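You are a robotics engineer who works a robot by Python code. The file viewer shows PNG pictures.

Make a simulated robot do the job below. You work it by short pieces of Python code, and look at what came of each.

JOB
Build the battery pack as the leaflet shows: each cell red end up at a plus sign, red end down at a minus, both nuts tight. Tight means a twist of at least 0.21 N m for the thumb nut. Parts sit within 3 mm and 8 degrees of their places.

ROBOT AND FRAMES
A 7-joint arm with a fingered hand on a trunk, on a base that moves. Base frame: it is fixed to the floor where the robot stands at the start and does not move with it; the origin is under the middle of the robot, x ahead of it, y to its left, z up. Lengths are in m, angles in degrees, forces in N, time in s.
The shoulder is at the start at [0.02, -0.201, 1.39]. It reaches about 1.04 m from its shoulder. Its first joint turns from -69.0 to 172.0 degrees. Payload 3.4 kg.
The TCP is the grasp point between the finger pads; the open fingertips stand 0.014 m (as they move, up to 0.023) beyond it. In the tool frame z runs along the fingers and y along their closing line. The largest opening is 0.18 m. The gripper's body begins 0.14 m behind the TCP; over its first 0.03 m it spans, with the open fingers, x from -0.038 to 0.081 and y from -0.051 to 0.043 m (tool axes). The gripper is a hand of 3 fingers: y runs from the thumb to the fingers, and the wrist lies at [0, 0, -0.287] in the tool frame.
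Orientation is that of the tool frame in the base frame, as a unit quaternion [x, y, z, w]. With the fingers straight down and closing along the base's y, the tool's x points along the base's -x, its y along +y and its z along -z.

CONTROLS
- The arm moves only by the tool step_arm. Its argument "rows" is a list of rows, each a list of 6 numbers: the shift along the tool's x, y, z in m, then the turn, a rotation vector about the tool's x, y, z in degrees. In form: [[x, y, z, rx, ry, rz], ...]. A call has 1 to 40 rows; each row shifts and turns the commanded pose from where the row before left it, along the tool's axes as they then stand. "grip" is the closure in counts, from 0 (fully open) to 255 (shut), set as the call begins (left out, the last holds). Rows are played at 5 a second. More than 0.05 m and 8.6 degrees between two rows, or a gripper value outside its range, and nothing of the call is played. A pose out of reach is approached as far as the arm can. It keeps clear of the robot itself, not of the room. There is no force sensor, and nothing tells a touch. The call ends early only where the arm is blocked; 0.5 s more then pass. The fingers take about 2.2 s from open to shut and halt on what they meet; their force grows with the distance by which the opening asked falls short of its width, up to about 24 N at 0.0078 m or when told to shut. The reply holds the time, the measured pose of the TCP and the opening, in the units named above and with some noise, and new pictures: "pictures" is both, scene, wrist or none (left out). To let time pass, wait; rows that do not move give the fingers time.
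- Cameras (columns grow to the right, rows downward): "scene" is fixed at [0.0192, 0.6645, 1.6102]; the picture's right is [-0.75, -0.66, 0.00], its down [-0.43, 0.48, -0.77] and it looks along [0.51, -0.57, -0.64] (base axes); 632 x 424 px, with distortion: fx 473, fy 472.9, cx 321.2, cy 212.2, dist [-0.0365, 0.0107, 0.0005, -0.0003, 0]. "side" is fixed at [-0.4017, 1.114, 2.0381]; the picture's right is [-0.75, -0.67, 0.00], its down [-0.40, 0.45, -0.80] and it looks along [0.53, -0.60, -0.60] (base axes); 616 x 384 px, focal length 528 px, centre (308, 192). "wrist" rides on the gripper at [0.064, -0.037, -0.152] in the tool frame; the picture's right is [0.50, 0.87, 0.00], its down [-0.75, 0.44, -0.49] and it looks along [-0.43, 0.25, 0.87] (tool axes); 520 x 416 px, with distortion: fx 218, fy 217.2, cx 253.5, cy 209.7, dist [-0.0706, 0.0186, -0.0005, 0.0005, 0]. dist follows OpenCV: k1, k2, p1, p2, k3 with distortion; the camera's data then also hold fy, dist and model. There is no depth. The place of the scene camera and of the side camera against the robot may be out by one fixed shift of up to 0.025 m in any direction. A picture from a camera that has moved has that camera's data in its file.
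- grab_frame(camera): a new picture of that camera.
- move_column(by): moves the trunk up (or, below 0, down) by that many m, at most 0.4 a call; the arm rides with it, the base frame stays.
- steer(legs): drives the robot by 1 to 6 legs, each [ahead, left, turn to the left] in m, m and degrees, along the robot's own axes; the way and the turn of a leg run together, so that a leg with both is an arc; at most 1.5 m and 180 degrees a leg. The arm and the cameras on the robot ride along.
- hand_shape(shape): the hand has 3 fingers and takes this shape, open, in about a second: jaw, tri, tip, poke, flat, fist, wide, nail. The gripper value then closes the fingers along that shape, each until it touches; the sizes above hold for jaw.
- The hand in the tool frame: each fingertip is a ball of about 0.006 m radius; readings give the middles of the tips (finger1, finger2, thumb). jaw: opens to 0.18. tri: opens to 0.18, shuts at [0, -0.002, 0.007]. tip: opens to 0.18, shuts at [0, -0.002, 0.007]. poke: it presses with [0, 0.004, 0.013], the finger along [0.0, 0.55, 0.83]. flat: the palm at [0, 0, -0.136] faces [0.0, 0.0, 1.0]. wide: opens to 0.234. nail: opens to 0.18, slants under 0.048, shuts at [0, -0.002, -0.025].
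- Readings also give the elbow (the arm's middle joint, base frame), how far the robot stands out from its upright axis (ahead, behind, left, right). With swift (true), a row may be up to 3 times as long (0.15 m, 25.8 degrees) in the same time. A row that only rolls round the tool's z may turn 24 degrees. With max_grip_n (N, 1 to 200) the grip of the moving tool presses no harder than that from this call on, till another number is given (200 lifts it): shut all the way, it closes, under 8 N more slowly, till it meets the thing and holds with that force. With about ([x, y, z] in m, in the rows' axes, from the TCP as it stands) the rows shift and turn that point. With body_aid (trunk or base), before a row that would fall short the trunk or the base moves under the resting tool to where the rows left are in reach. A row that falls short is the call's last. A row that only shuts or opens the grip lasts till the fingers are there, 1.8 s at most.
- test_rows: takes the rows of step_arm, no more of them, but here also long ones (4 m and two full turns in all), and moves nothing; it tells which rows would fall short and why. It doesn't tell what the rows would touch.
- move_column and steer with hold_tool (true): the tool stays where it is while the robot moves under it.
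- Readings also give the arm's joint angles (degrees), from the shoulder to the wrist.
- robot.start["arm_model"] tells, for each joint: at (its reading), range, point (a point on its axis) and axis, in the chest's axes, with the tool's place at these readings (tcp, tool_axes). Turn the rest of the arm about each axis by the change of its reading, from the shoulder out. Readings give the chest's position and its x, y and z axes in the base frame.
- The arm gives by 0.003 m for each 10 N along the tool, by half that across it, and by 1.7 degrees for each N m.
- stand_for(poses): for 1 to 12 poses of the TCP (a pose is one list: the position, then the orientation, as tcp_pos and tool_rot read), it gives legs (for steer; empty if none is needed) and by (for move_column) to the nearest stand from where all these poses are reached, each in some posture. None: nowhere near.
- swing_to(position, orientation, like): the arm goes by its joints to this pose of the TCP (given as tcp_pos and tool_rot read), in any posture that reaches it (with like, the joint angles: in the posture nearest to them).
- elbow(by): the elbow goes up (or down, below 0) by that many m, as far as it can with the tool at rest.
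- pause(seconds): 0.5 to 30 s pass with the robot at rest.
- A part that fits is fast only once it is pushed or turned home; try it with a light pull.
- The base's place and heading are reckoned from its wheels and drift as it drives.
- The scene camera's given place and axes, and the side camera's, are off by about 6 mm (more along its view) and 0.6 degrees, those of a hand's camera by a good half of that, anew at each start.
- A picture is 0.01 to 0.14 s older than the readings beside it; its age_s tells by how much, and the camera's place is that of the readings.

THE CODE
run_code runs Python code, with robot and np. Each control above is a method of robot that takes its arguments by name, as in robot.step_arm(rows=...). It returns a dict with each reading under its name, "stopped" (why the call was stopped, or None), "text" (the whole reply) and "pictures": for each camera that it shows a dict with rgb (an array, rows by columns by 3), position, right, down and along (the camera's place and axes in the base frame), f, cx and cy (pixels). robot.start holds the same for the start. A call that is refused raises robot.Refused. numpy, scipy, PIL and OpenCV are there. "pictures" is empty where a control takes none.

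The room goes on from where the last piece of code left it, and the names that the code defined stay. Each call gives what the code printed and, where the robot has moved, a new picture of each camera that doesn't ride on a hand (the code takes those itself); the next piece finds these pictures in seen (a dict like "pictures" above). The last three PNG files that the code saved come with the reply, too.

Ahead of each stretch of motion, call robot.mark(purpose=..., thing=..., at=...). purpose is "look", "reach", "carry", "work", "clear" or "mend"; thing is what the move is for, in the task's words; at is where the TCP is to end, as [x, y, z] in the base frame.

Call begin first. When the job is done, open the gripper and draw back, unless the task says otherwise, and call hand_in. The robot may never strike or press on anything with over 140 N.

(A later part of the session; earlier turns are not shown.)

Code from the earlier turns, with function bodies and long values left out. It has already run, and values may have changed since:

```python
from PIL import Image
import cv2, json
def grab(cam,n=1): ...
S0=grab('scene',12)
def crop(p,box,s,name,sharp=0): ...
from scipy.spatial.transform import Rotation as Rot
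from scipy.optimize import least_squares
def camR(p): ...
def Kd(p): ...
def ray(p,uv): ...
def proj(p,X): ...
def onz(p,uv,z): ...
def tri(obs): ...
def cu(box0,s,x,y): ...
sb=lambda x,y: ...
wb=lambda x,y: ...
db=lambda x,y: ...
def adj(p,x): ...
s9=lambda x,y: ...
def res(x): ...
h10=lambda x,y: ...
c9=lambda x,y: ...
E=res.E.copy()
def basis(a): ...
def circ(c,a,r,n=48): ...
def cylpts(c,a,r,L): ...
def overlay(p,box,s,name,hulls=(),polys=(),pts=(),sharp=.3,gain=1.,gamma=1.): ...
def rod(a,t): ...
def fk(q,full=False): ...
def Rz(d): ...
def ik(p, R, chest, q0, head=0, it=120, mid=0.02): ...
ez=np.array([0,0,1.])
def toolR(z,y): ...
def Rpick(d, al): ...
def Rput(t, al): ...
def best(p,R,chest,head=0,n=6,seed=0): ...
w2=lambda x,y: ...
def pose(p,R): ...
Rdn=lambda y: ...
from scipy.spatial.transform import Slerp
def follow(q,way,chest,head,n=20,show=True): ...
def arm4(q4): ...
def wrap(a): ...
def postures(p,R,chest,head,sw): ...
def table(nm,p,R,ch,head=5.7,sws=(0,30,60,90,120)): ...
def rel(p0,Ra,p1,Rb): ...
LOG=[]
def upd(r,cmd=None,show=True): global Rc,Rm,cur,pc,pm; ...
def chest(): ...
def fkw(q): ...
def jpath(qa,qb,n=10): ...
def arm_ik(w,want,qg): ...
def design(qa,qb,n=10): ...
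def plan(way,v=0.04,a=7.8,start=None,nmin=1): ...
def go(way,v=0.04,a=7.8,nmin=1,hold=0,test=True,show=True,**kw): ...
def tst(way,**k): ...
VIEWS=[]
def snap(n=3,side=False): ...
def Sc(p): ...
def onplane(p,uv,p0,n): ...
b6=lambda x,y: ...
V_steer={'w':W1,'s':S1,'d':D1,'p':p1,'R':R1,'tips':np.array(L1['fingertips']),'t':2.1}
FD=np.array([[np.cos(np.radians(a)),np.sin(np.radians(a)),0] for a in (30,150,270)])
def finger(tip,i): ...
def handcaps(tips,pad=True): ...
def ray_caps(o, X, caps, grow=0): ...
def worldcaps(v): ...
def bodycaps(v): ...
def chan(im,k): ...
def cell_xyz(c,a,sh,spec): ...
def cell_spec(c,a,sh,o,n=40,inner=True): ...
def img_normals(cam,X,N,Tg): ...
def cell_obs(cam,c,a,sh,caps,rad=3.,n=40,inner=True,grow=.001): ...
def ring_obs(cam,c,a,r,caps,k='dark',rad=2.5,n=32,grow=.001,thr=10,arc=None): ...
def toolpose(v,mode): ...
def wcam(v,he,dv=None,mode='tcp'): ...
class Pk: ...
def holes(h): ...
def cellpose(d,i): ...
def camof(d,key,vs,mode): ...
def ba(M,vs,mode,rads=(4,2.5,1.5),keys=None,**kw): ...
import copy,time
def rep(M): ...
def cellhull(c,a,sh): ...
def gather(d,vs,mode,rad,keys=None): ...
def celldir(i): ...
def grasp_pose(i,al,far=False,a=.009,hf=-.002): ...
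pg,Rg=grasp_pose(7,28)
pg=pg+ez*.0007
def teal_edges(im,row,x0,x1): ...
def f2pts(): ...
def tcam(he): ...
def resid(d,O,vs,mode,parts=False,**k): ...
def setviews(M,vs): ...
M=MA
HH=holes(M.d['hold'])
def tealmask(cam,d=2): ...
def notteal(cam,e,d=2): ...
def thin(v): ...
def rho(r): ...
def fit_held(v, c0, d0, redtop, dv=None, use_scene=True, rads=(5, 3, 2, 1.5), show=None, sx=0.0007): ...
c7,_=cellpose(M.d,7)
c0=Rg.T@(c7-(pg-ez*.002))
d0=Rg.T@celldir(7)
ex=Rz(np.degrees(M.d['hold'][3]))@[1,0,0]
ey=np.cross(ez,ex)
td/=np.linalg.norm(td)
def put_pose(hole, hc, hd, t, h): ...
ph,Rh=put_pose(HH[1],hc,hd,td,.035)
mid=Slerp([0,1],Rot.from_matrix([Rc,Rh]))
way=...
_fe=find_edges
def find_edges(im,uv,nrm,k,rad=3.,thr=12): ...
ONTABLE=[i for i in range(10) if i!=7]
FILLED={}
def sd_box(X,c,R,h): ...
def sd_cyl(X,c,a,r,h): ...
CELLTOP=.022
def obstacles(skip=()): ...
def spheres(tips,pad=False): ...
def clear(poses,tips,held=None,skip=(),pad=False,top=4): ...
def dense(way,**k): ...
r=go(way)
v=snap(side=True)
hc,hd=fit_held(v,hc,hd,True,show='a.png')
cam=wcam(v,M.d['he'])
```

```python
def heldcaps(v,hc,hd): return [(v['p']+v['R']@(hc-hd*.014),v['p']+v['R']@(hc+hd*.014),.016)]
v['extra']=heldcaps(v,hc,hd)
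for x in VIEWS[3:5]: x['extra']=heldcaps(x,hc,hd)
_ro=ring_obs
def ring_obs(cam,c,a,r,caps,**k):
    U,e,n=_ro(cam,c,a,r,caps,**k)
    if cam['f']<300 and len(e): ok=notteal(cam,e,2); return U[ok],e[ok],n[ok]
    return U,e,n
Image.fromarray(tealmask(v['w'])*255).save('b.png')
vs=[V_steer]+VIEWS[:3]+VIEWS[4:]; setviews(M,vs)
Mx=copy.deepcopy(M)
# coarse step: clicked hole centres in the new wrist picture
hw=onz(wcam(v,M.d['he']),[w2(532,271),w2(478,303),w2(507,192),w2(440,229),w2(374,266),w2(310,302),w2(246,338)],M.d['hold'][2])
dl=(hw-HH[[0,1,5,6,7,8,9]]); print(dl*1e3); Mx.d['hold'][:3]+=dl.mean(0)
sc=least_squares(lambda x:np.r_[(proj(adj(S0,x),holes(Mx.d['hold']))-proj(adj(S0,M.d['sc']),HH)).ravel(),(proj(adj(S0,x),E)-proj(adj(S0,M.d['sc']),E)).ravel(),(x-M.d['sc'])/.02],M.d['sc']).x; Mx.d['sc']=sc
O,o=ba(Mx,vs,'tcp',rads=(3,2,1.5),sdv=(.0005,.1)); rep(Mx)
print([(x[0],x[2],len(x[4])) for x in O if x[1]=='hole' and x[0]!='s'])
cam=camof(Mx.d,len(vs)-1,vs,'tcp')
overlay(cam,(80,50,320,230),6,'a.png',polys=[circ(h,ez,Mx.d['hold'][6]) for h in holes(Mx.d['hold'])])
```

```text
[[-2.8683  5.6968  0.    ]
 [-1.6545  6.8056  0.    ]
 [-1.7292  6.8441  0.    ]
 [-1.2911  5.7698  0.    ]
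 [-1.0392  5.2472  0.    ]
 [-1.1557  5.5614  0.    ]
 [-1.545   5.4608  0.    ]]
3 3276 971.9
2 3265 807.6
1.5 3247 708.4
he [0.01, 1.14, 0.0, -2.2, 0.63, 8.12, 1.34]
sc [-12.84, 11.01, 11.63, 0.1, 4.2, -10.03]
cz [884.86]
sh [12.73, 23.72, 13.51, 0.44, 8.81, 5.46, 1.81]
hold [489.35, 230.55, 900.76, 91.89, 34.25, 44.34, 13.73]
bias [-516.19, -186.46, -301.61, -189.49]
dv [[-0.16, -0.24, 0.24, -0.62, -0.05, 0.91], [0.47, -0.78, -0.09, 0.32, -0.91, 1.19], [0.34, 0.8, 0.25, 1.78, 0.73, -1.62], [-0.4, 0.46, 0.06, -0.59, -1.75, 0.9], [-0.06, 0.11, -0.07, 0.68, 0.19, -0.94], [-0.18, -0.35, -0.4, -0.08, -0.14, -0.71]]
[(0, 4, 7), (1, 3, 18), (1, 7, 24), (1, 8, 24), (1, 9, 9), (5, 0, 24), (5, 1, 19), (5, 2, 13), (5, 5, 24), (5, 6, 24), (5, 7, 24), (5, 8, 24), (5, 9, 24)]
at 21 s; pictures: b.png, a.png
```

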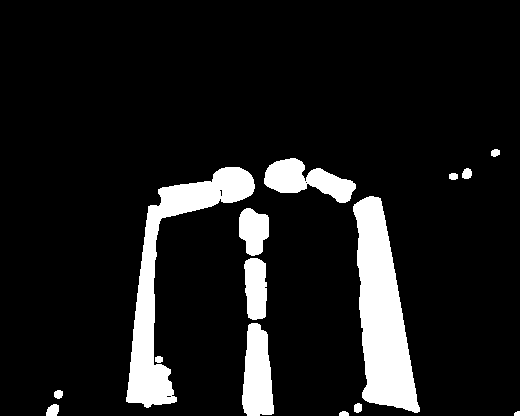

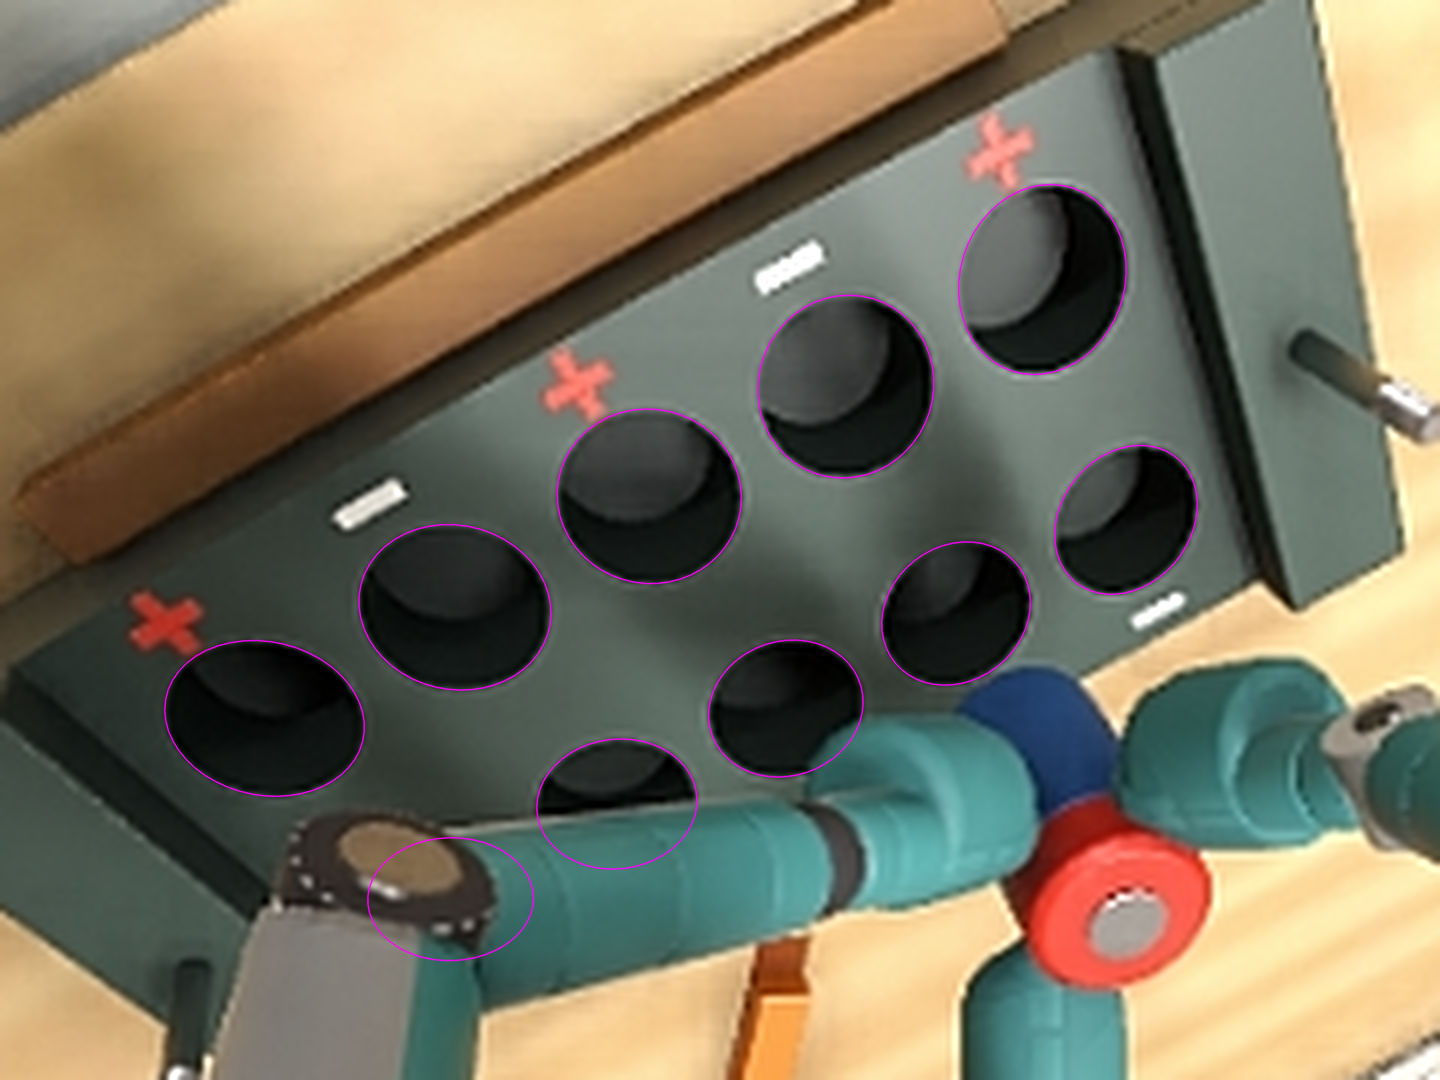

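```python
M=Mx; HH=holes(M.d['hold']); ex=Rz(np.degrees(M.d['hold'][3]))@[1,0,0]; ey=np.cross(ez,ex); td=-(.044*ex+.034*ey); td/=np.linalg.norm(td)
dv=M.d['dv'][-1]
hc,hd=fit_held(v,hc,hd,True,dv=dv,use_scene=False)
hc,hd=fit_held(v,hc,hd,True,dv=dv,show='a.png')
cam=wcam(v,M.d['he'],dv)
for D in (.022,.024,.026,.028):
    rr=[]
    for i in (5,6,7,8):
        U,e,n=ring_obs(cam,HH[i]-ez*D,ez,.0136,[],k='lum',rad=3,n=48,thr=4)
        X=HH[i]-ez*D+.0136*U; t=(HH[i][2]-X[:,2])/(cam['position'][2]-X[:,2]); Y=X+(cam['position']-X)*t[:,None]
        ok=np.linalg.norm(Y-HH[i],axis=1)<.010; rr+=list(((proj(cam,X)-e)*n).sum(1)[ok])
    print(D,len(rr),np.median(rr))
print('true-cmd',(v['p']+dv[:3]-pc)*1e3)
```

```text
held c [ 0.   4.9 23.3] tilt yz 20.5 xz 1.0 n [111] cost 10 sd [0.2 0.1 0.4 4.4 3.2] sc [0. 0. 0.]
held c [-0.   5.  23.6] tilt yz 20.6 xz 1.1 n [112, 35] cost 40 sd [0.1 0.1 0.4 4.2 3.1] sc [-0.2  0.4 -0.2]
0.022 57 1.104580619309544
0.024 56 0.34274552110897416
0.026 55 -0.4164437517665478
0.028 55 -1.1927033021231461
true-cmd [-1.063   1.2391  1.245 ]
at 21 s; pictures: a.png
```

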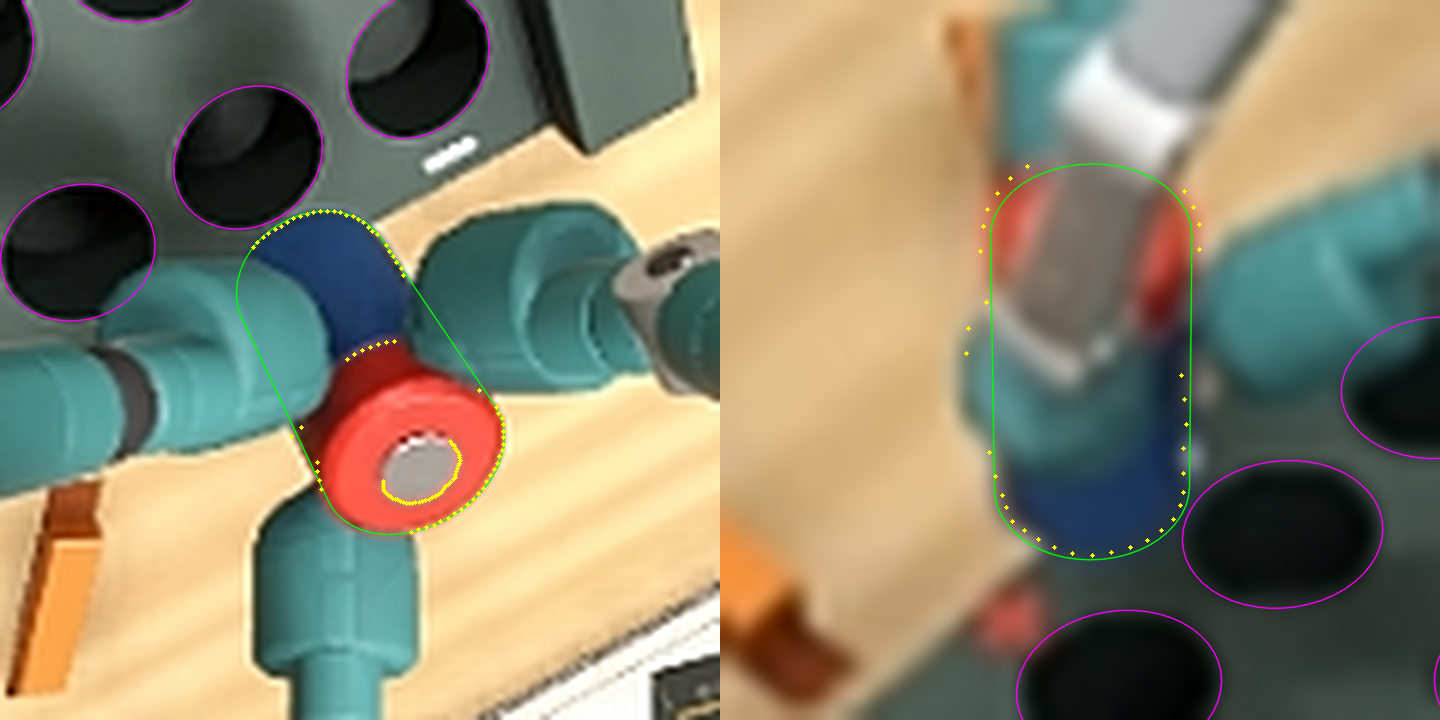

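```python
CELLTOP=.0235
def locate(v,rads=(3,1.5),sp=.0007,sr=.12,show=False):
    d=dict(M.d); d['dv']=np.zeros((1,6))
    for rad in rads:
        O=gather(d,[v],'tcp',rad,keys=[0])
        def rs(x):
            d['dv']=x[None]; r=resid(d,O,[v],'tcp',parts=True) if O else [np.zeros(1)]
            return np.r_[rho(np.concatenate(r)),x[:3]/sp,x[3:]/np.radians(sr)]
        o=least_squares(rs,d['dv'][0],x_scale='jac'); d['dv']=o.x[None]
    v['dv']=o.x; v['pt']=v['p']+o.x[:3]; v['Rt']=Rot.from_rotvec(o.x[3:]).as_matrix()@v['R']
    print('locate n',len(o.fun)-6,'cost %.0f'%o.cost,'dv',np.round(o.x[:3]*1e3,1),np.round(np.degrees(o.x[3:]),2),'true-cmd',np.round((v['pt']-v['pc'])*1e3,1),np.round(np.degrees(Rot.from_matrix(v['Rt']@v['Rc'].T).as_rotvec()),2))
    return o.x
def look(n=2,held=None,side=False):
    v=snap(n,side); v['cells']=list(ONTABLE); v['holes']=[i for i in range(10) if i not in FILLED]; v['pc']=pc.copy(); v['Rc']=Rc.copy(); H=holes(M.d['hold'])
    v['extra']=[(H[i]+ez*.0,H[i]+ez*.012,.0165) for i in FILLED]+([] if held is None else heldcaps(v,*held)); v['filled']=dict(FILLED)
    return v
def cmd_for(v,p,R): return p-(v['pt']-v['pc']),(v['Rt']@v['Rc'].T).T@R
def gap(v,hc,hd,hole):
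    b=v['pt']+v['Rt']@(hc+hd*M.d['sh'][1])-hole; a=v['Rt']@hd
    print('cell foot - hole (mm)',np.round(b*1e3,1),'lean deg',np.round(np.degrees(a[:2]),1)); return b
locate(v); gap(v,hc,hd,HH[1])
p,R=cmd_for(v,*put_pose(HH[1],hc,hd,td,.004))
r=go([(p,R)],v=.012)
v=look(held=(hc,hd)); locate(v); hc,hd=fit_held(v,hc,hd,True,dv=v['dv'],show='a.png'); gap(v,hc,hd,HH[1]); print(cur['fingertips'])
```

```text
locate n 212 cost 15 dv [-0.2 -0.4 -0.4] [-0.01 -0.01 -0.04] true-cmd [-1.1  1.2  1.2] [ 0.13 -0.14 -0.16]
cell foot - hole (mm) [ 3.2 -2.  35.3] lean deg [3.  3.1]
t 21.8 stop None tcp [0.4984 0.2573 0.9479] err mm [-1.1  0.3  0.4] deg [0.13 0.06 0.04] open 0.0169 q [10.9, -13.4, -47.8, 108.5, -6.4, -105.6, 9.4]
locate n 164 cost 17 dv [ 0.6  0.7 -0.1] [-0.03 -0.1  -0.06] true-cmd [-0.5  1.   0.3] [ 0.1  -0.04 -0.02]
held c [ 0.3  4.8 22.8] tilt yz 20.7 xz 0.9 n [112, 11] cost 14 sd [0.1 0.1 0.4 4.2 3.1] sc [-0.8 -0.5 -0.2]
cell foot - hole (mm) [-0.1 -0.4  3.7] lean deg [-0.  -0.3]
[[0.0156, 0.0095, 0.0062], [-0.0172, 0.0097, 0.0076], [-0.0007, -0.007, 0.0059]]
at 22 s; pictures: scene, side, a.png
```

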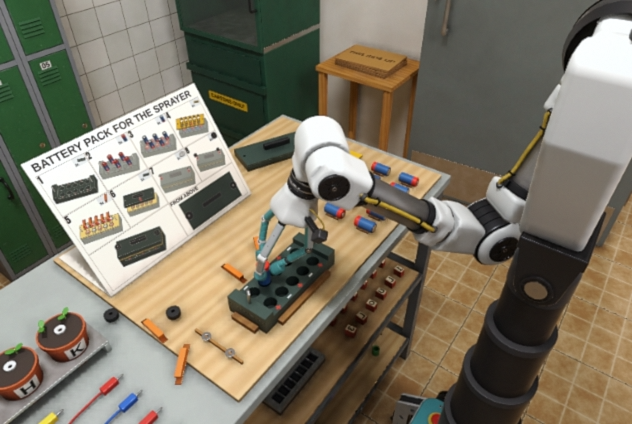

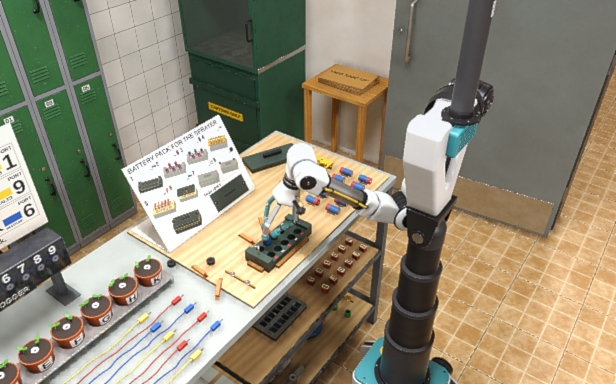

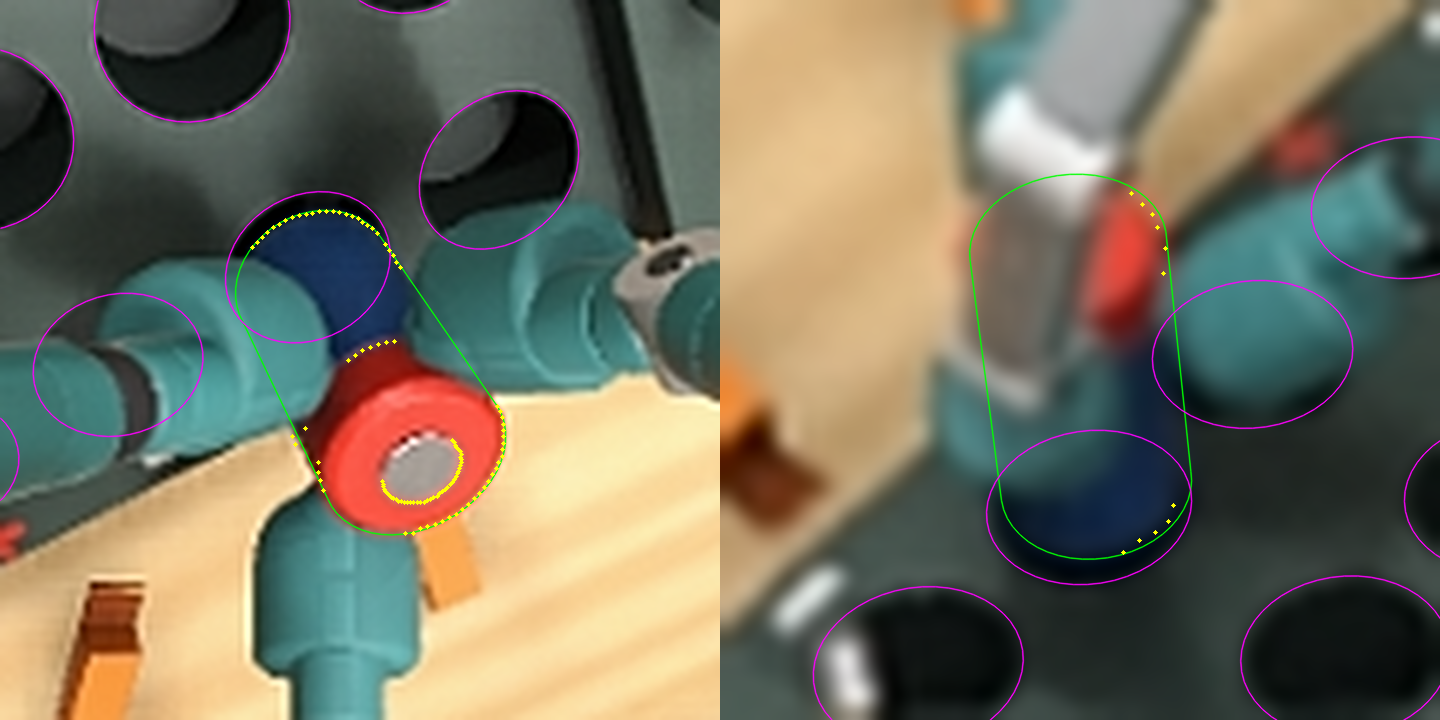

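```python
p,R=cmd_for(v,*put_pose(HH[1],hc,hd,td,-.021)); p1_=p+ez*.022
print(clear([(p,R)],cur['fingertips']),clear([(p,R)],cur['fingertips'],pad=True))
r=go([(p1_,R,.004),(p,R,.006)])
v=look(held=(hc,hd)); locate(v); 
cam=wcam(v,M.d['he'],v['dv']); print(cur['fingertips'])
overlay(cam,(190,120,330,260),7,'a.png',hulls=[cellhull(v['pt']+v['Rt']@hc,v['Rt']@hd,M.d['sh'])],polys=[circ(h,ez,.0137) for h in HH]); gap(v,hc,hd,HH[1])
```

```text
[('holder', np.float64(7.8), 0), ('stud1', np.float64(22.9), 0), ('block1', np.float64(31.4), 0), ('table', np.float64(36.3), 0)] [('holder', np.float64(-2.3), 0), ('block1', np.float64(21.7), 0), ('stud1', np.float64(22.9), 0), ('table', np.float64(26.2), 0)]
t 23.3 stop None tcp [0.4987 0.2573 0.9231] err mm [-0.8  0.1  0.3] deg [-0.14  0.09  0.1 ] open 0.0174 q [9.6, -12.1, -48.0, 106.5, -6.3, -101.9, 9.6]
locate n 148 cost 14 dv [0.2 0.8 0.4] [-0.07 -0.12 -0.06] true-cmd [-0.6  0.8  0.7] [-0.21 -0.03  0.04]
[[0.0156, 0.0095, 0.0062], [-0.0172, 0.0097, 0.0076], [-0.0007, -0.007, 0.0059]]
cell foot - hole (mm) [ -0.1  -0.4 -20.7] lean deg [-0.  -0.3]
at 23 s; pictures: scene, side, a.png
```

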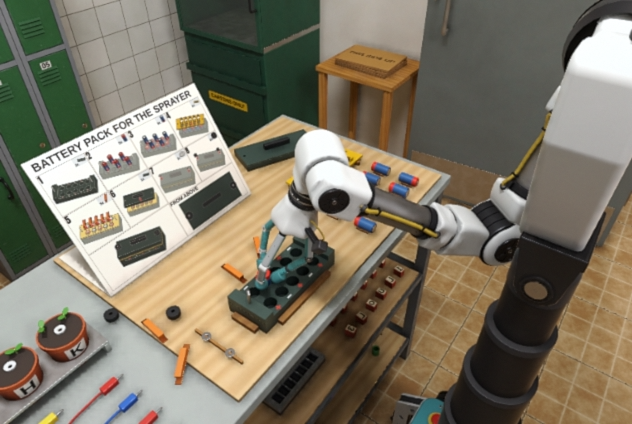

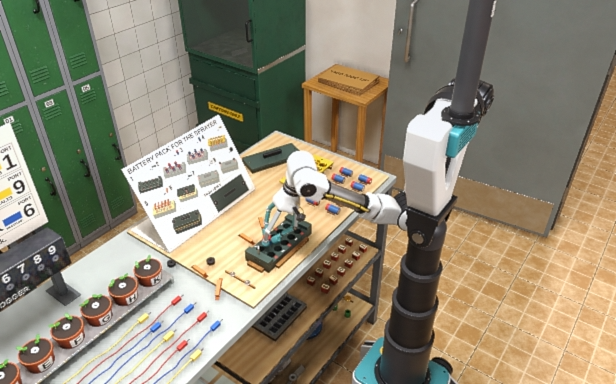

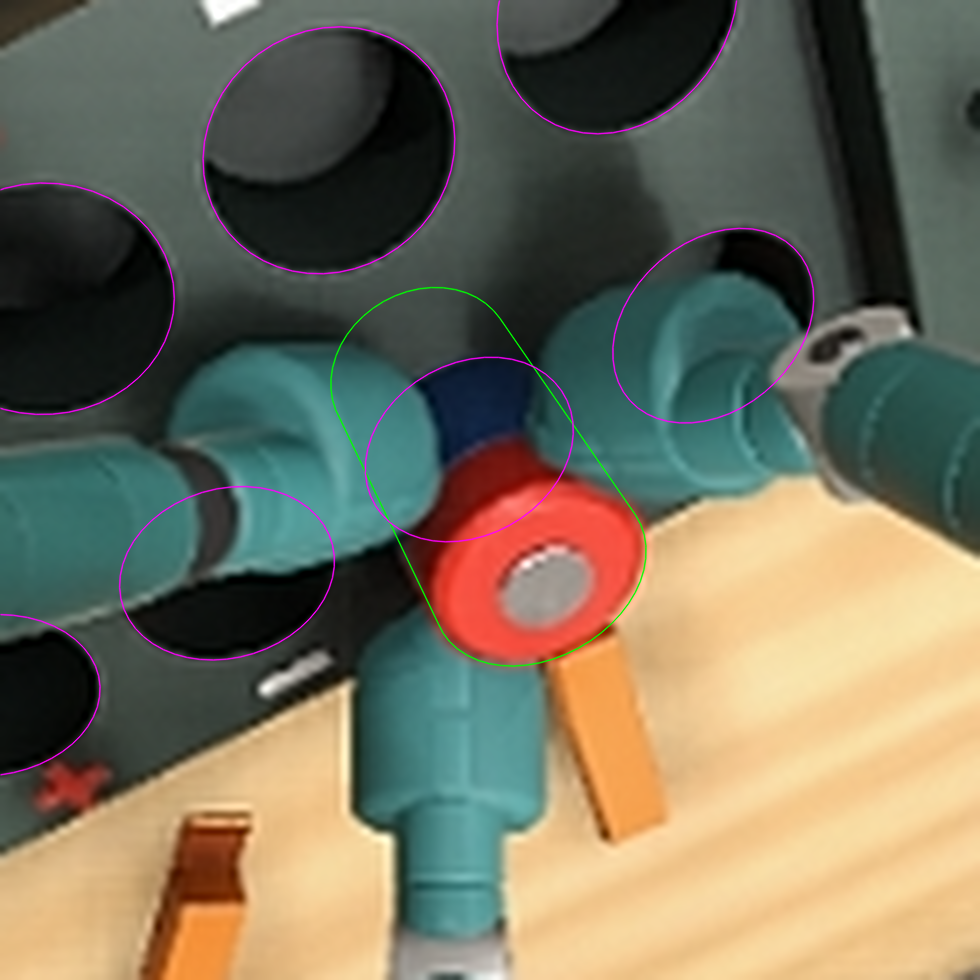

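```python
def tips_open(o): return np.array([FD[i]*(o/2+.0063)+ez*.007 for i in range(3)])
def grasp_pose(i,al,far=False,a=.0095,hf=-.0003):
    c,_=cellpose(M.d,i); d=celldir(i)*(-1 if far else 1); R=Rpick(d,al)
    return c+d*(a-M.d['sh'][1])+ez*hf-R@[0,.009,.007],R
def way_to_cell(i,al,far=False,off=np.array([.0009,-.0006,0]),up=.045,**k):
    pg,Rg=grasp_pose(i,al,far,**k); pg=pg+off; d=celldir(i)*(-1 if far else 1); mid=Slerp([0,1],Rot.from_matrix([Rc,Rg]))
    a=pc+ez*up; b=pg-d*.02+ez*.05
    m=(a+b)/2; m[2]=1.012; m+=ex*.02
    return [(pc+ez*.004,Rc,.004),(pc+ez*.022,Rc,.012),(pc+ez*(up+.02),mid(.06).as_matrix()),(m,mid(.5).as_matrix()),(b,mid(.97).as_matrix()),(pg-d*.008+ez*.016,Rg,.02),(pg,Rg,.008)],pg,Rg
FILLED[1]='+'
way,pg,Rg=way_to_cell(9,28)
print(clear(dense(way),tips_open(.0376),top=7)); t=tst(way)
```

```text
[('holder', np.float64(1.0), 0), ('in1', np.float64(1.7), 0), ('cell9', np.float64(2.2), 73), ('table', np.float64(3.0), 77), ('cell8', np.float64(5.5), 77), ('stud1', np.float64(18.3), 0), ('block1', np.float64(27.2), 0)]
26 would fall short: row 14 (row 14: joint 4, 6 at its end (1 is at the shoulder); short by 0.033 m and 8.0 degrees; another posture of the arm reaches the last pose; with body_aid the robot looks for a place from which the rows are in reach)
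at 23 s; pictures: scene, side
```

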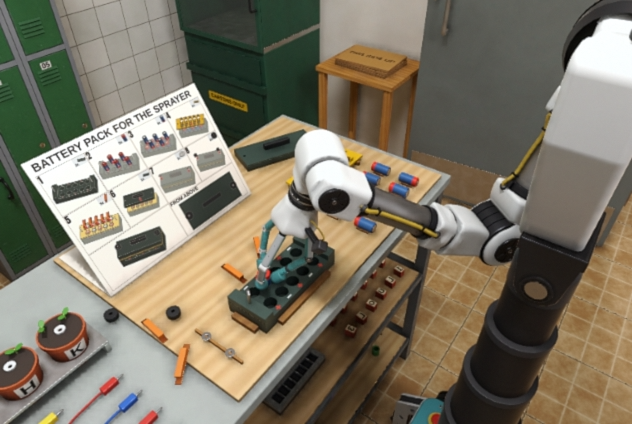

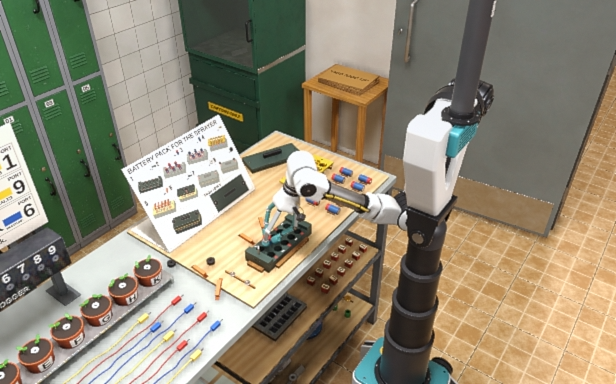

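```python
def way_to_cell(i,al,far=False,off=np.array([.0009,-.0006,0]),dx=.05,zm=.995,sm=.5,**k):
    pg,Rg=grasp_pose(i,al,far,**k); pg=pg+off; d=celldir(i)*(-1 if far else 1); mid=Slerp([0,1],Rot.from_matrix([Rc,Rg]))
    b=pg-d*.012+ez*.045; a=pc.copy(); a[2]=max(pc[2]+.04,.985)
    m=(a+b)/2; m[2]=zm; m+=ex*dx
    return [(pc+ez*.004,Rc,.004),(pc+ez*.022,Rc,.012),(a,mid(.06).as_matrix()),(m,mid(sm).as_matrix()),(b,mid(.96).as_matrix()),(pg-d*.006+ez*.016,Rg,.02),(pg,Rg,.008)],pg,Rg
for dx,zm,sm in [(.05,.99,.5),(.08,.99,.5),(.05,.99,.4),(.05,.99,.6),(.08,.98,.6)]:
    way,pg,Rg=way_to_cell(9,28,dx=dx,zm=zm,sm=sm)
    print(dx,zm,sm,clear(dense(way)[9:-9],tips_open(.0376),top=4)); t=tst(way)
```

```text
0.05 0.99 0.5 [('cell9', np.float64(11.6), 56), ('stud-1', np.float64(12.9), 18), ('cell8', np.float64(17.0), 56), ('in1', np.float64(23.9), 0)]
25 every row is in reach
0.08 0.99 0.5 [('cell9', np.float64(11.6), 56), ('cell8', np.float64(17.0), 56), ('stud-1', np.float64(22.1), 19), ('in1', np.float64(23.9), 0)]
25 every row is in reach
0.05 0.99 0.4 [('cell9', np.float64(8.6), 62), ('cell8', np.float64(14.2), 62), ('stud-1', np.float64(15.3), 16), ('in1', np.float64(20.5), 0)]
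27 every row is in reach
0.05 0.99 0.6 [('cell9', np.float64(8.5), 62), ('stud-1', np.float64(11.2), 25), ('cell8', np.float64(14.1), 62), ('in1', np.float64(20.5), 0)]
27 every row is in reach
0.08 0.98 0.6 [('cell9', np.float64(7.4), 65), ('stud-1', np.float64(11.1), 27), ('cell8', np.float64(13.2), 65), ('in1', np.float64(19.0), 0)]
28 every row is in reach
at 23 s; pictures: scene, side
```

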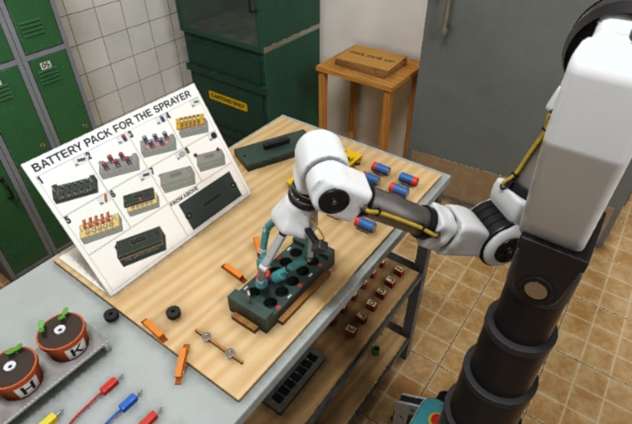

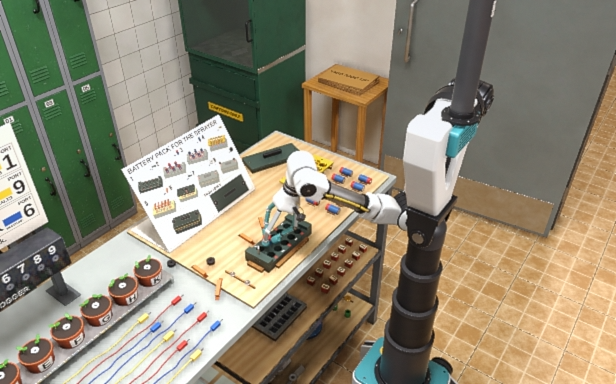

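```python
def release(name,up=.024,grip=201,first=.003):
    robot.mark(purpose='clear',thing=name,at=[float(x) for x in pc+ez*up])
    rows=[rel(pc,Rc,pc+ez*first,Rc)]; rest=up-first
    for fr in (.1,.25,.35,.3): rows.append(rel(pc,Rc,pc+ez*rest*fr,Rc))
    return upd(robot.step_arm(rows=rows,grip=grip),(pc+ez*up,Rc))
def way_to_cell(i,al,far=False,off=np.array([.0009,-.0006,0]),dx=.06,zm=.99,sm=.5,**k):
    pg,Rg=grasp_pose(i,al,far,**k); pg=pg+off; d=celldir(i)*(-1 if far else 1); mid=Slerp([0,1],Rot.from_matrix([Rc,Rg]))
    b=pg-d*.012+ez*.05; a=pc.copy(); a[2]=max(pc[2]+.02,.985)
    m=(a+b)/2; m[2]=zm; m+=ex*dx
    return [(a,mid(.06).as_matrix()),(m,mid(sm).as_matrix()),(b,mid(.96).as_matrix()),(pg-d*.006+ez*.02,Rg,.02)],pg,Rg
release('first cell')
v=look(); locate(v); cam=wcam(v,M.d['he'],v['dv'])
overlay(cam,(170,100,330,260),6,'a.png',hulls=[cellhull(HH[1]+ez*(-.025+.0237),ez,M.d['sh'])],polys=[circ(h,ez,.0137) for h in HH])
```

```text
t 24.7 stop None tcp [0.5003 0.2583 0.9467] err mm [ 0.8  1.1 -0.1] deg [0.07 0.   0.11] open 0.0384 q [10.9, -13.4, -47.8, 108.3, -6.4, -105.3, 9.3]
locate n 170 cost 19 dv [-0.5  0.3 -0.3] [-0.19 -0.05 -0.1 ] true-cmd [ 0.3  1.4 -0.4] [-0.12 -0.05  0.02]
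at 25 s; pictures: scene, side, a.png
```

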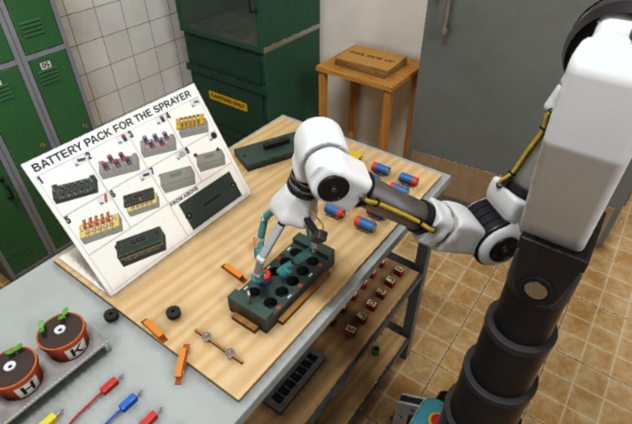

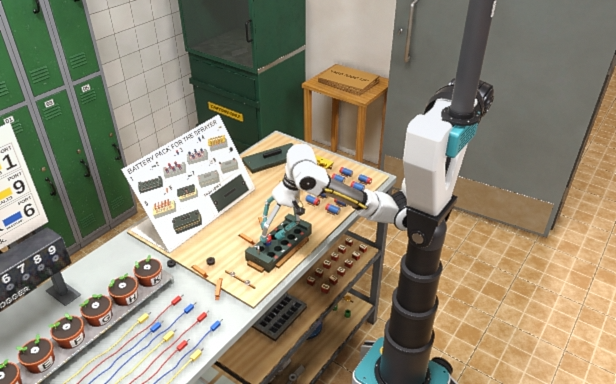

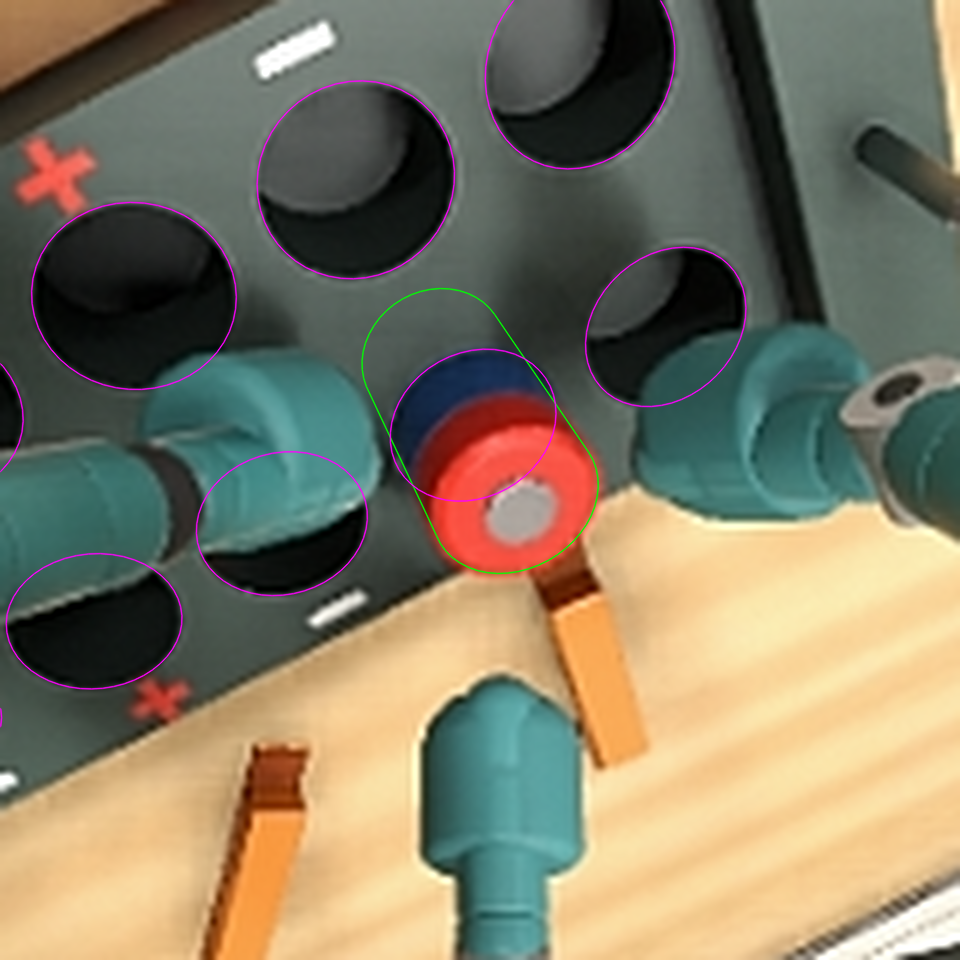

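```python
def feasible(way,**k):
    rows,_,_=plan(way,**k); t=robot.test_rows(rows=rows); return ('would fall short' not in t),t['text'].split('\n')[0]
def reach_cell(i,al,name,far=False,opts=((.06,.99,.5),(.09,.99,.5),(.06,.99,.6),(.06,.99,.4),(.03,.99,.5)),**k):
    for dx,zm,sm in opts:
        way,pg,Rg=way_to_cell(i,al,far,dx=dx,zm=zm,sm=sm,**k)
        ok,txt=feasible(way+[(pg,Rg,.008)]); cl=clear(dense(way)[3:-4],tips_open(.038))
        if ok and cl[0][1]>5: break
        print(dx,zm,sm,txt,cl)
    else: raise Exception('no way')
    print(cl)
    robot.mark(purpose='reach',thing=name,at=[float(x) for x in pg])
    go(way)
    v=look(); locate(v)
    p,R=cmd_for(v,*grasp_pose(i,al,far,**k))
    print('final clear',clear([(v['pt']+(grasp_pose(i,al,far,**k)[0]-v['pt'])*s,grasp_pose(i,al,far,**k)[1]) for s in (.3,.6,.8,1)],tips_open(.038)))
    return v,p,R
def showgrasp(v,i,name='a.png'):
    cam=wcam(v,M.d['he'],v.get('dv'))
    overlay(cam,(170,100,350,280),5,name,hulls=[cellhull(*cellpose(M.d,j),M.d['sh']) for j in set(ONTABLE)|{i}],pts=[v['tips']@v['Rt'].T+v['pt']])
v,p,R=reach_cell(9,28,'second cell (red end up)'); showgrasp(v,9)
```

```text
[('stud-1', np.float64(16.2), 17), ('cell9', np.float64(21.9), 55), ('cell8', np.float64(27.5), 55), ('in1', np.float64(36.1), 0)]
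t 30.2 stop None tcp [ 0.4735 -0.2446  0.9176] err mm [ 1.4 -0.7  1.8] deg [ 0.13 -0.24 -0.05] open 0.0385 q [-44.5, 71.5, -26.7, 119.5, -67.0, -47.3, -54.1]
locate n 466 cost 111 dv [-0.8  1.1 -1.6] [0.03 0.09 0.01] true-cmd [0.6 0.4 0.2] [ 0.16 -0.16 -0.04]
final clear [('table', np.float64(2.9), 3), ('cell9', np.float64(3.0), 2), ('cell8', np.float64(5.2), 3), ('cell4', np.float64(53.5), 3)]
at 30 s; pictures: scene, side, a.png
```

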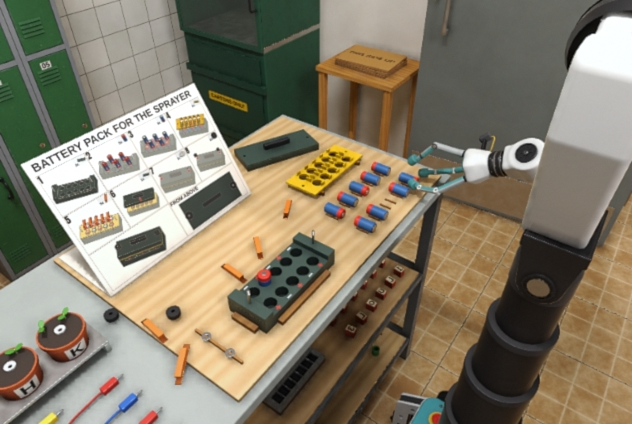

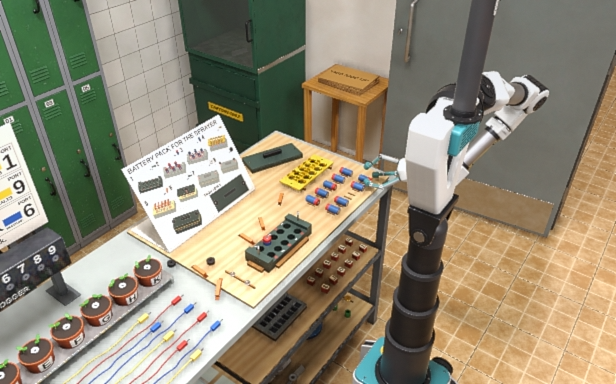

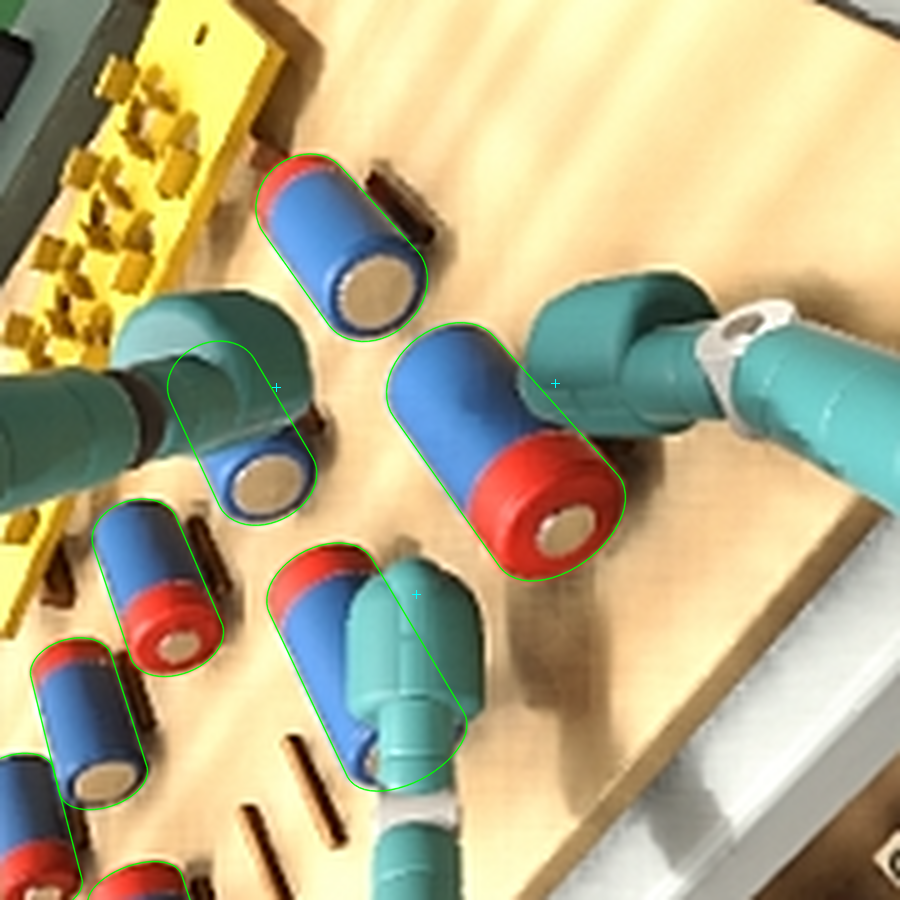

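```python
HC0=np.array([0,.005,.0215]); HD0=np.array([0,-np.sin(np.radians(21)),np.cos(np.radians(21))])
TIPS0=np.array([[.0163,.0094,.007],[-.0163,.0094,.007],[0,-.007,.006]])
def grasp(i,p,R,force=12,grip=255):
    go([(p,R)],v=.008,show=False)
    r=upd(robot.step_arm(rows=[[0]*6],grip=grip,max_grip_n=force),(pc,Rc)); print('tips',r['fingertips'])
    if i in ONTABLE: ONTABLE.remove(i)
def carry_way(h,t,hc,hd,hov,dx,zm,sm):
    ph,Rh=put_pose(HH[h],hc,hd,t,hov); ph=ph+np.array([.0006,-.001,-.0007]); mid=Slerp([0,1],Rot.from_matrix([Rc,Rh]))
    a=pc+ez*.055+ex*.01; b=ph.copy(); b[2]=max(ph[2]+.025,.992); m=(a+b)/2+ex*dx; m[2]=zm
    return [(pc+ez*.016,Rc,.01),(a,mid(.04).as_matrix()),(m,mid(sm).as_matrix()),(b,mid(.95).as_matrix()),(ph,Rh,.02)]
def carry(h,t,name,hc=HC0,hd=HD0,hov=.012,opts=((.04,1.005,.5),(.06,1.005,.5),(.09,1.005,.5),(.06,1.015,.6),(.06,1.015,.4),(.02,1.01,.5))):
    for o in opts:
        way=carry_way(h,t,hc,hd,hov,*o); ok,txt=feasible(way); cl=clear(dense(way)[8:],TIPS0,(hc,hd))
        if ok and cl[0][1]>8: break
        print(o,txt,cl)
    else: raise Exception('no way')
    print(cl)
    robot.mark(purpose='carry',thing=name,at=[float(x) for x in put_pose(HH[h],hc,hd,t,-.018)[0]])
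    r=go(way); print('tips',r['fingertips'])
def measure(h,red,hc=HC0,hd=HD0):
    v=look(held=(hc,hd)); locate(v); c,a=fit_held(v,hc,hd,red,dv=v['dv'],use_scene=False,rads=(7,5,3,2)); c,a=fit_held(v,c,a,red,dv=v['dv'],rads=(2,1.5),show='a.png'); gap(v,c,a,HH[h]); return v,c,a
grasp(9,p,R)
assert abs(cur['fingertips'][0][0]-cur['fingertips'][1][0]-.0325)<.004
carry(3,td,'second cell to a plus hole')
v,hc,hd=measure(3,True)
```

```text
t 33.4 stop None tcp [ 0.4784 -0.2431  0.8994] err mm [ 1.8 -0.   3.8] deg [ 0.13 -0.11  0.  ] open 0.019 q [-41.1, 68.0, -28.2, 116.3, -67.7, -44.7, -55.3]
tips [[0.0159, 0.0051, 0.0061], [-0.0161, 0.0077, 0.0063], [-0.0001, -0.0069, 0.0054]]
[('holder', np.float64(11.3), 60), ('stud-1', np.float64(17.2), 43), ('cell4', np.float64(35.7), 0), ('block-1', np.float64(37.8), 43)]
t 40.8 stop None tcp [0.5078 0.1894 0.9549] err mm [1.7 0.4 0.8] deg [-0.12 -0.23  0.02] open 0.0179 q [42.0, 21.9, -76.1, 123.7, 31.5, -93.9, 49.5]
tips [[0.0154, 0.0091, 0.0058], [-0.0161, 0.0093, 0.0061], [-0.0003, -0.0054, 0.005]]
locate n 286 cost 48 dv [ 0.3  0.1 -0.3] [0.01 0.01 0.05] true-cmd [2.  0.4 0.6] [-0.11 -0.22  0.06]
held c [ 0.3  8.1 21.1] tilt yz 25.5 xz 0.4 n [115] cost 14 sd [0.1 0.1 0.4 4.7 3.2] sc [0. 0. 0.]
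held c [ 0.2  8.1 21.5] tilt yz 25.9 xz 0.5 n [114, 29] cost 33 sd [0.1 0.1 0.4 4.5 3.1] sc [-0.3  0.6 -0.4]
cell foot - hole (mm) [ 3.1  0.3 13. ] lean deg [-3.7 -3.1]
at 41 s; pictures: scene, side, a.png
```

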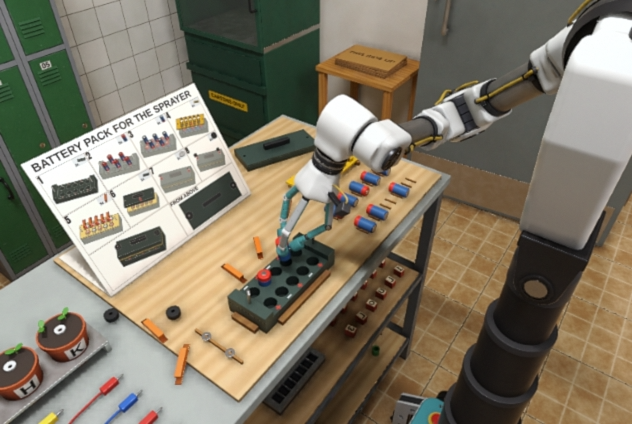

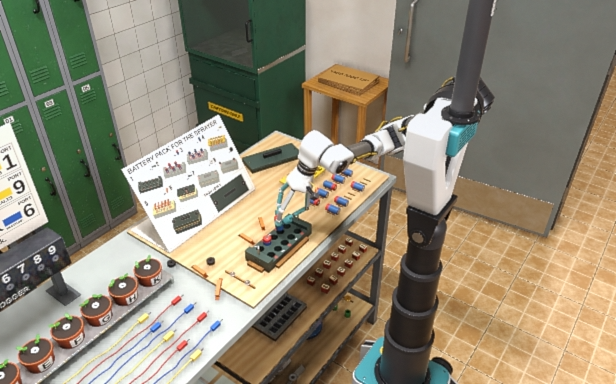

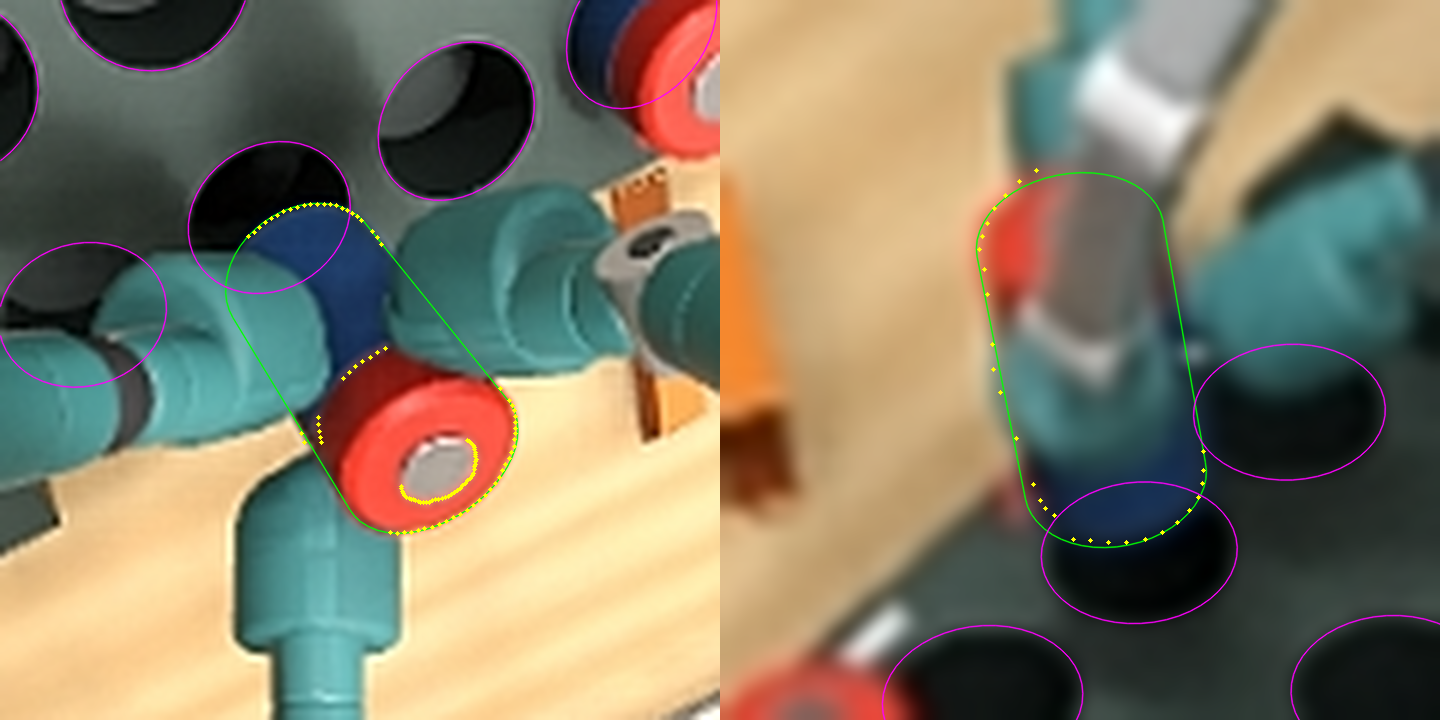

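```python
for l in LOG[-16:]: print(l['time'],l['tcp_pos'],l['opening'],l['chest position'],l['joint angles'],np.round(fkw(l['joint angles'])[0],4))
```

```text
2.1 [0.4202, -0.3055, 1.1756] 0.1803 [0.0737, 0.0513, 1.3885] [86.8, 95.3, -74.2, 122.7, -83.1, 100.5, 118.0] [ 0.4196 -0.2955  1.1815]
5.0 [0.4679, -0.1984, 1.0727] 0.0413 [0.0736, 0.0512, 1.3885] [76.7, 97.9, -86.6, 137.6, -106.9, 57.4, 95.1] [ 0.4683 -0.1893  1.0766]
9.5 [0.4296, -0.1386, 0.9474] 0.0414 [0.0727, 0.0533, 1.3899] [-19.4, 66.8, -62.0, 131.1, -62.1, -66.5, -71.4] [ 0.4304 -0.1309  0.9514]
11.4 [0.4656, -0.1347, 0.8982] 0.0376 [0.0729, 0.0535, 1.3899] [-14.9, 60.9, -60.9, 121.5, -60.0, -61.0, -70.4] [ 0.4652 -0.1276  0.9013]
12.2 [0.4644, -0.1352, 0.8962] 0.0376 [0.0729, 0.0536, 1.3899] [-14.9, 60.8, -60.8, 121.0, -60.3, -60.8, -70.0] [ 0.4661 -0.1287  0.8995]
14.0 [0.4644, -0.1349, 0.8966] 0.0192 [0.0728, 0.0537, 1.3899] [-14.9, 60.8, -60.8, 121.0, -60.3, -60.8, -69.9] [ 0.4661 -0.1287  0.8995]
15.1 [0.4658, -0.135, 0.9166] 0.019 [0.0729, 0.0535, 1.3899] [-15.3, 62.5, -60.4, 125.0, -58.5, -62.2, -72.2] [ 0.4656 -0.1278  0.9209]
20.5 [0.4995, 0.2543, 0.9794] 0.0169 [0.0742, 0.059, 1.3905] [10.1, -12.8, -48.2, 114.0, -7.4, -105.9, 9.2] [0.4988 0.2574 0.979 ]
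21.8 [0.4984, 0.2573, 0.9479] 0.0169 [0.0743, 0.059, 1.3905] [10.9, -13.4, -47.8, 108.5, -6.4, -105.6, 9.4] [0.499  0.2607 0.949 ]
23.3 [0.4987, 0.2573, 0.9231] 0.0174 [0.0741, 0.059, 1.3905] [9.6, -12.1, -48.0, 106.5, -6.3, -101.9, 9.6] [0.4985 0.2608 0.9236]
24.7 [0.5003, 0.2583, 0.9467] 0.0384 [0.0742, 0.0591, 1.3905] [10.9, -13.4, -47.8, 108.3, -6.4, -105.3, 9.3] [0.4996 0.2616 0.9481]
30.2 [0.4735, -0.2446, 0.9176] 0.0385 [0.073, 0.0517, 1.3915] [-44.5, 71.5, -26.7, 119.5, -67.0, -47.3, -54.1] [ 0.473  -0.236   0.9192]
31.5 [0.4774, -0.2432, 0.8973] 0.0385 [0.0729, 0.0517, 1.3915] [-41.1, 67.9, -28.3, 116.2, -67.7, -44.6, -55.3] [ 0.4782 -0.2354  0.8994]
33.4 [0.4784, -0.2431, 0.8994] 0.019 [0.0727, 0.0521, 1.3915] [-41.1, 68.0, -28.2, 116.3, -67.7, -44.7, -55.3] [ 0.4793 -0.2356  0.901 ]
40.8 [0.5078, 0.1894, 0.9549] 0.0179 [0.0757, 0.0564, 1.3907] [42.0, 21.9, -76.1, 123.7, 31.5, -93.9, 49.5] [0.507  0.1942 0.9552]
at 41 s; pictures: none, as the robot has not moved
```

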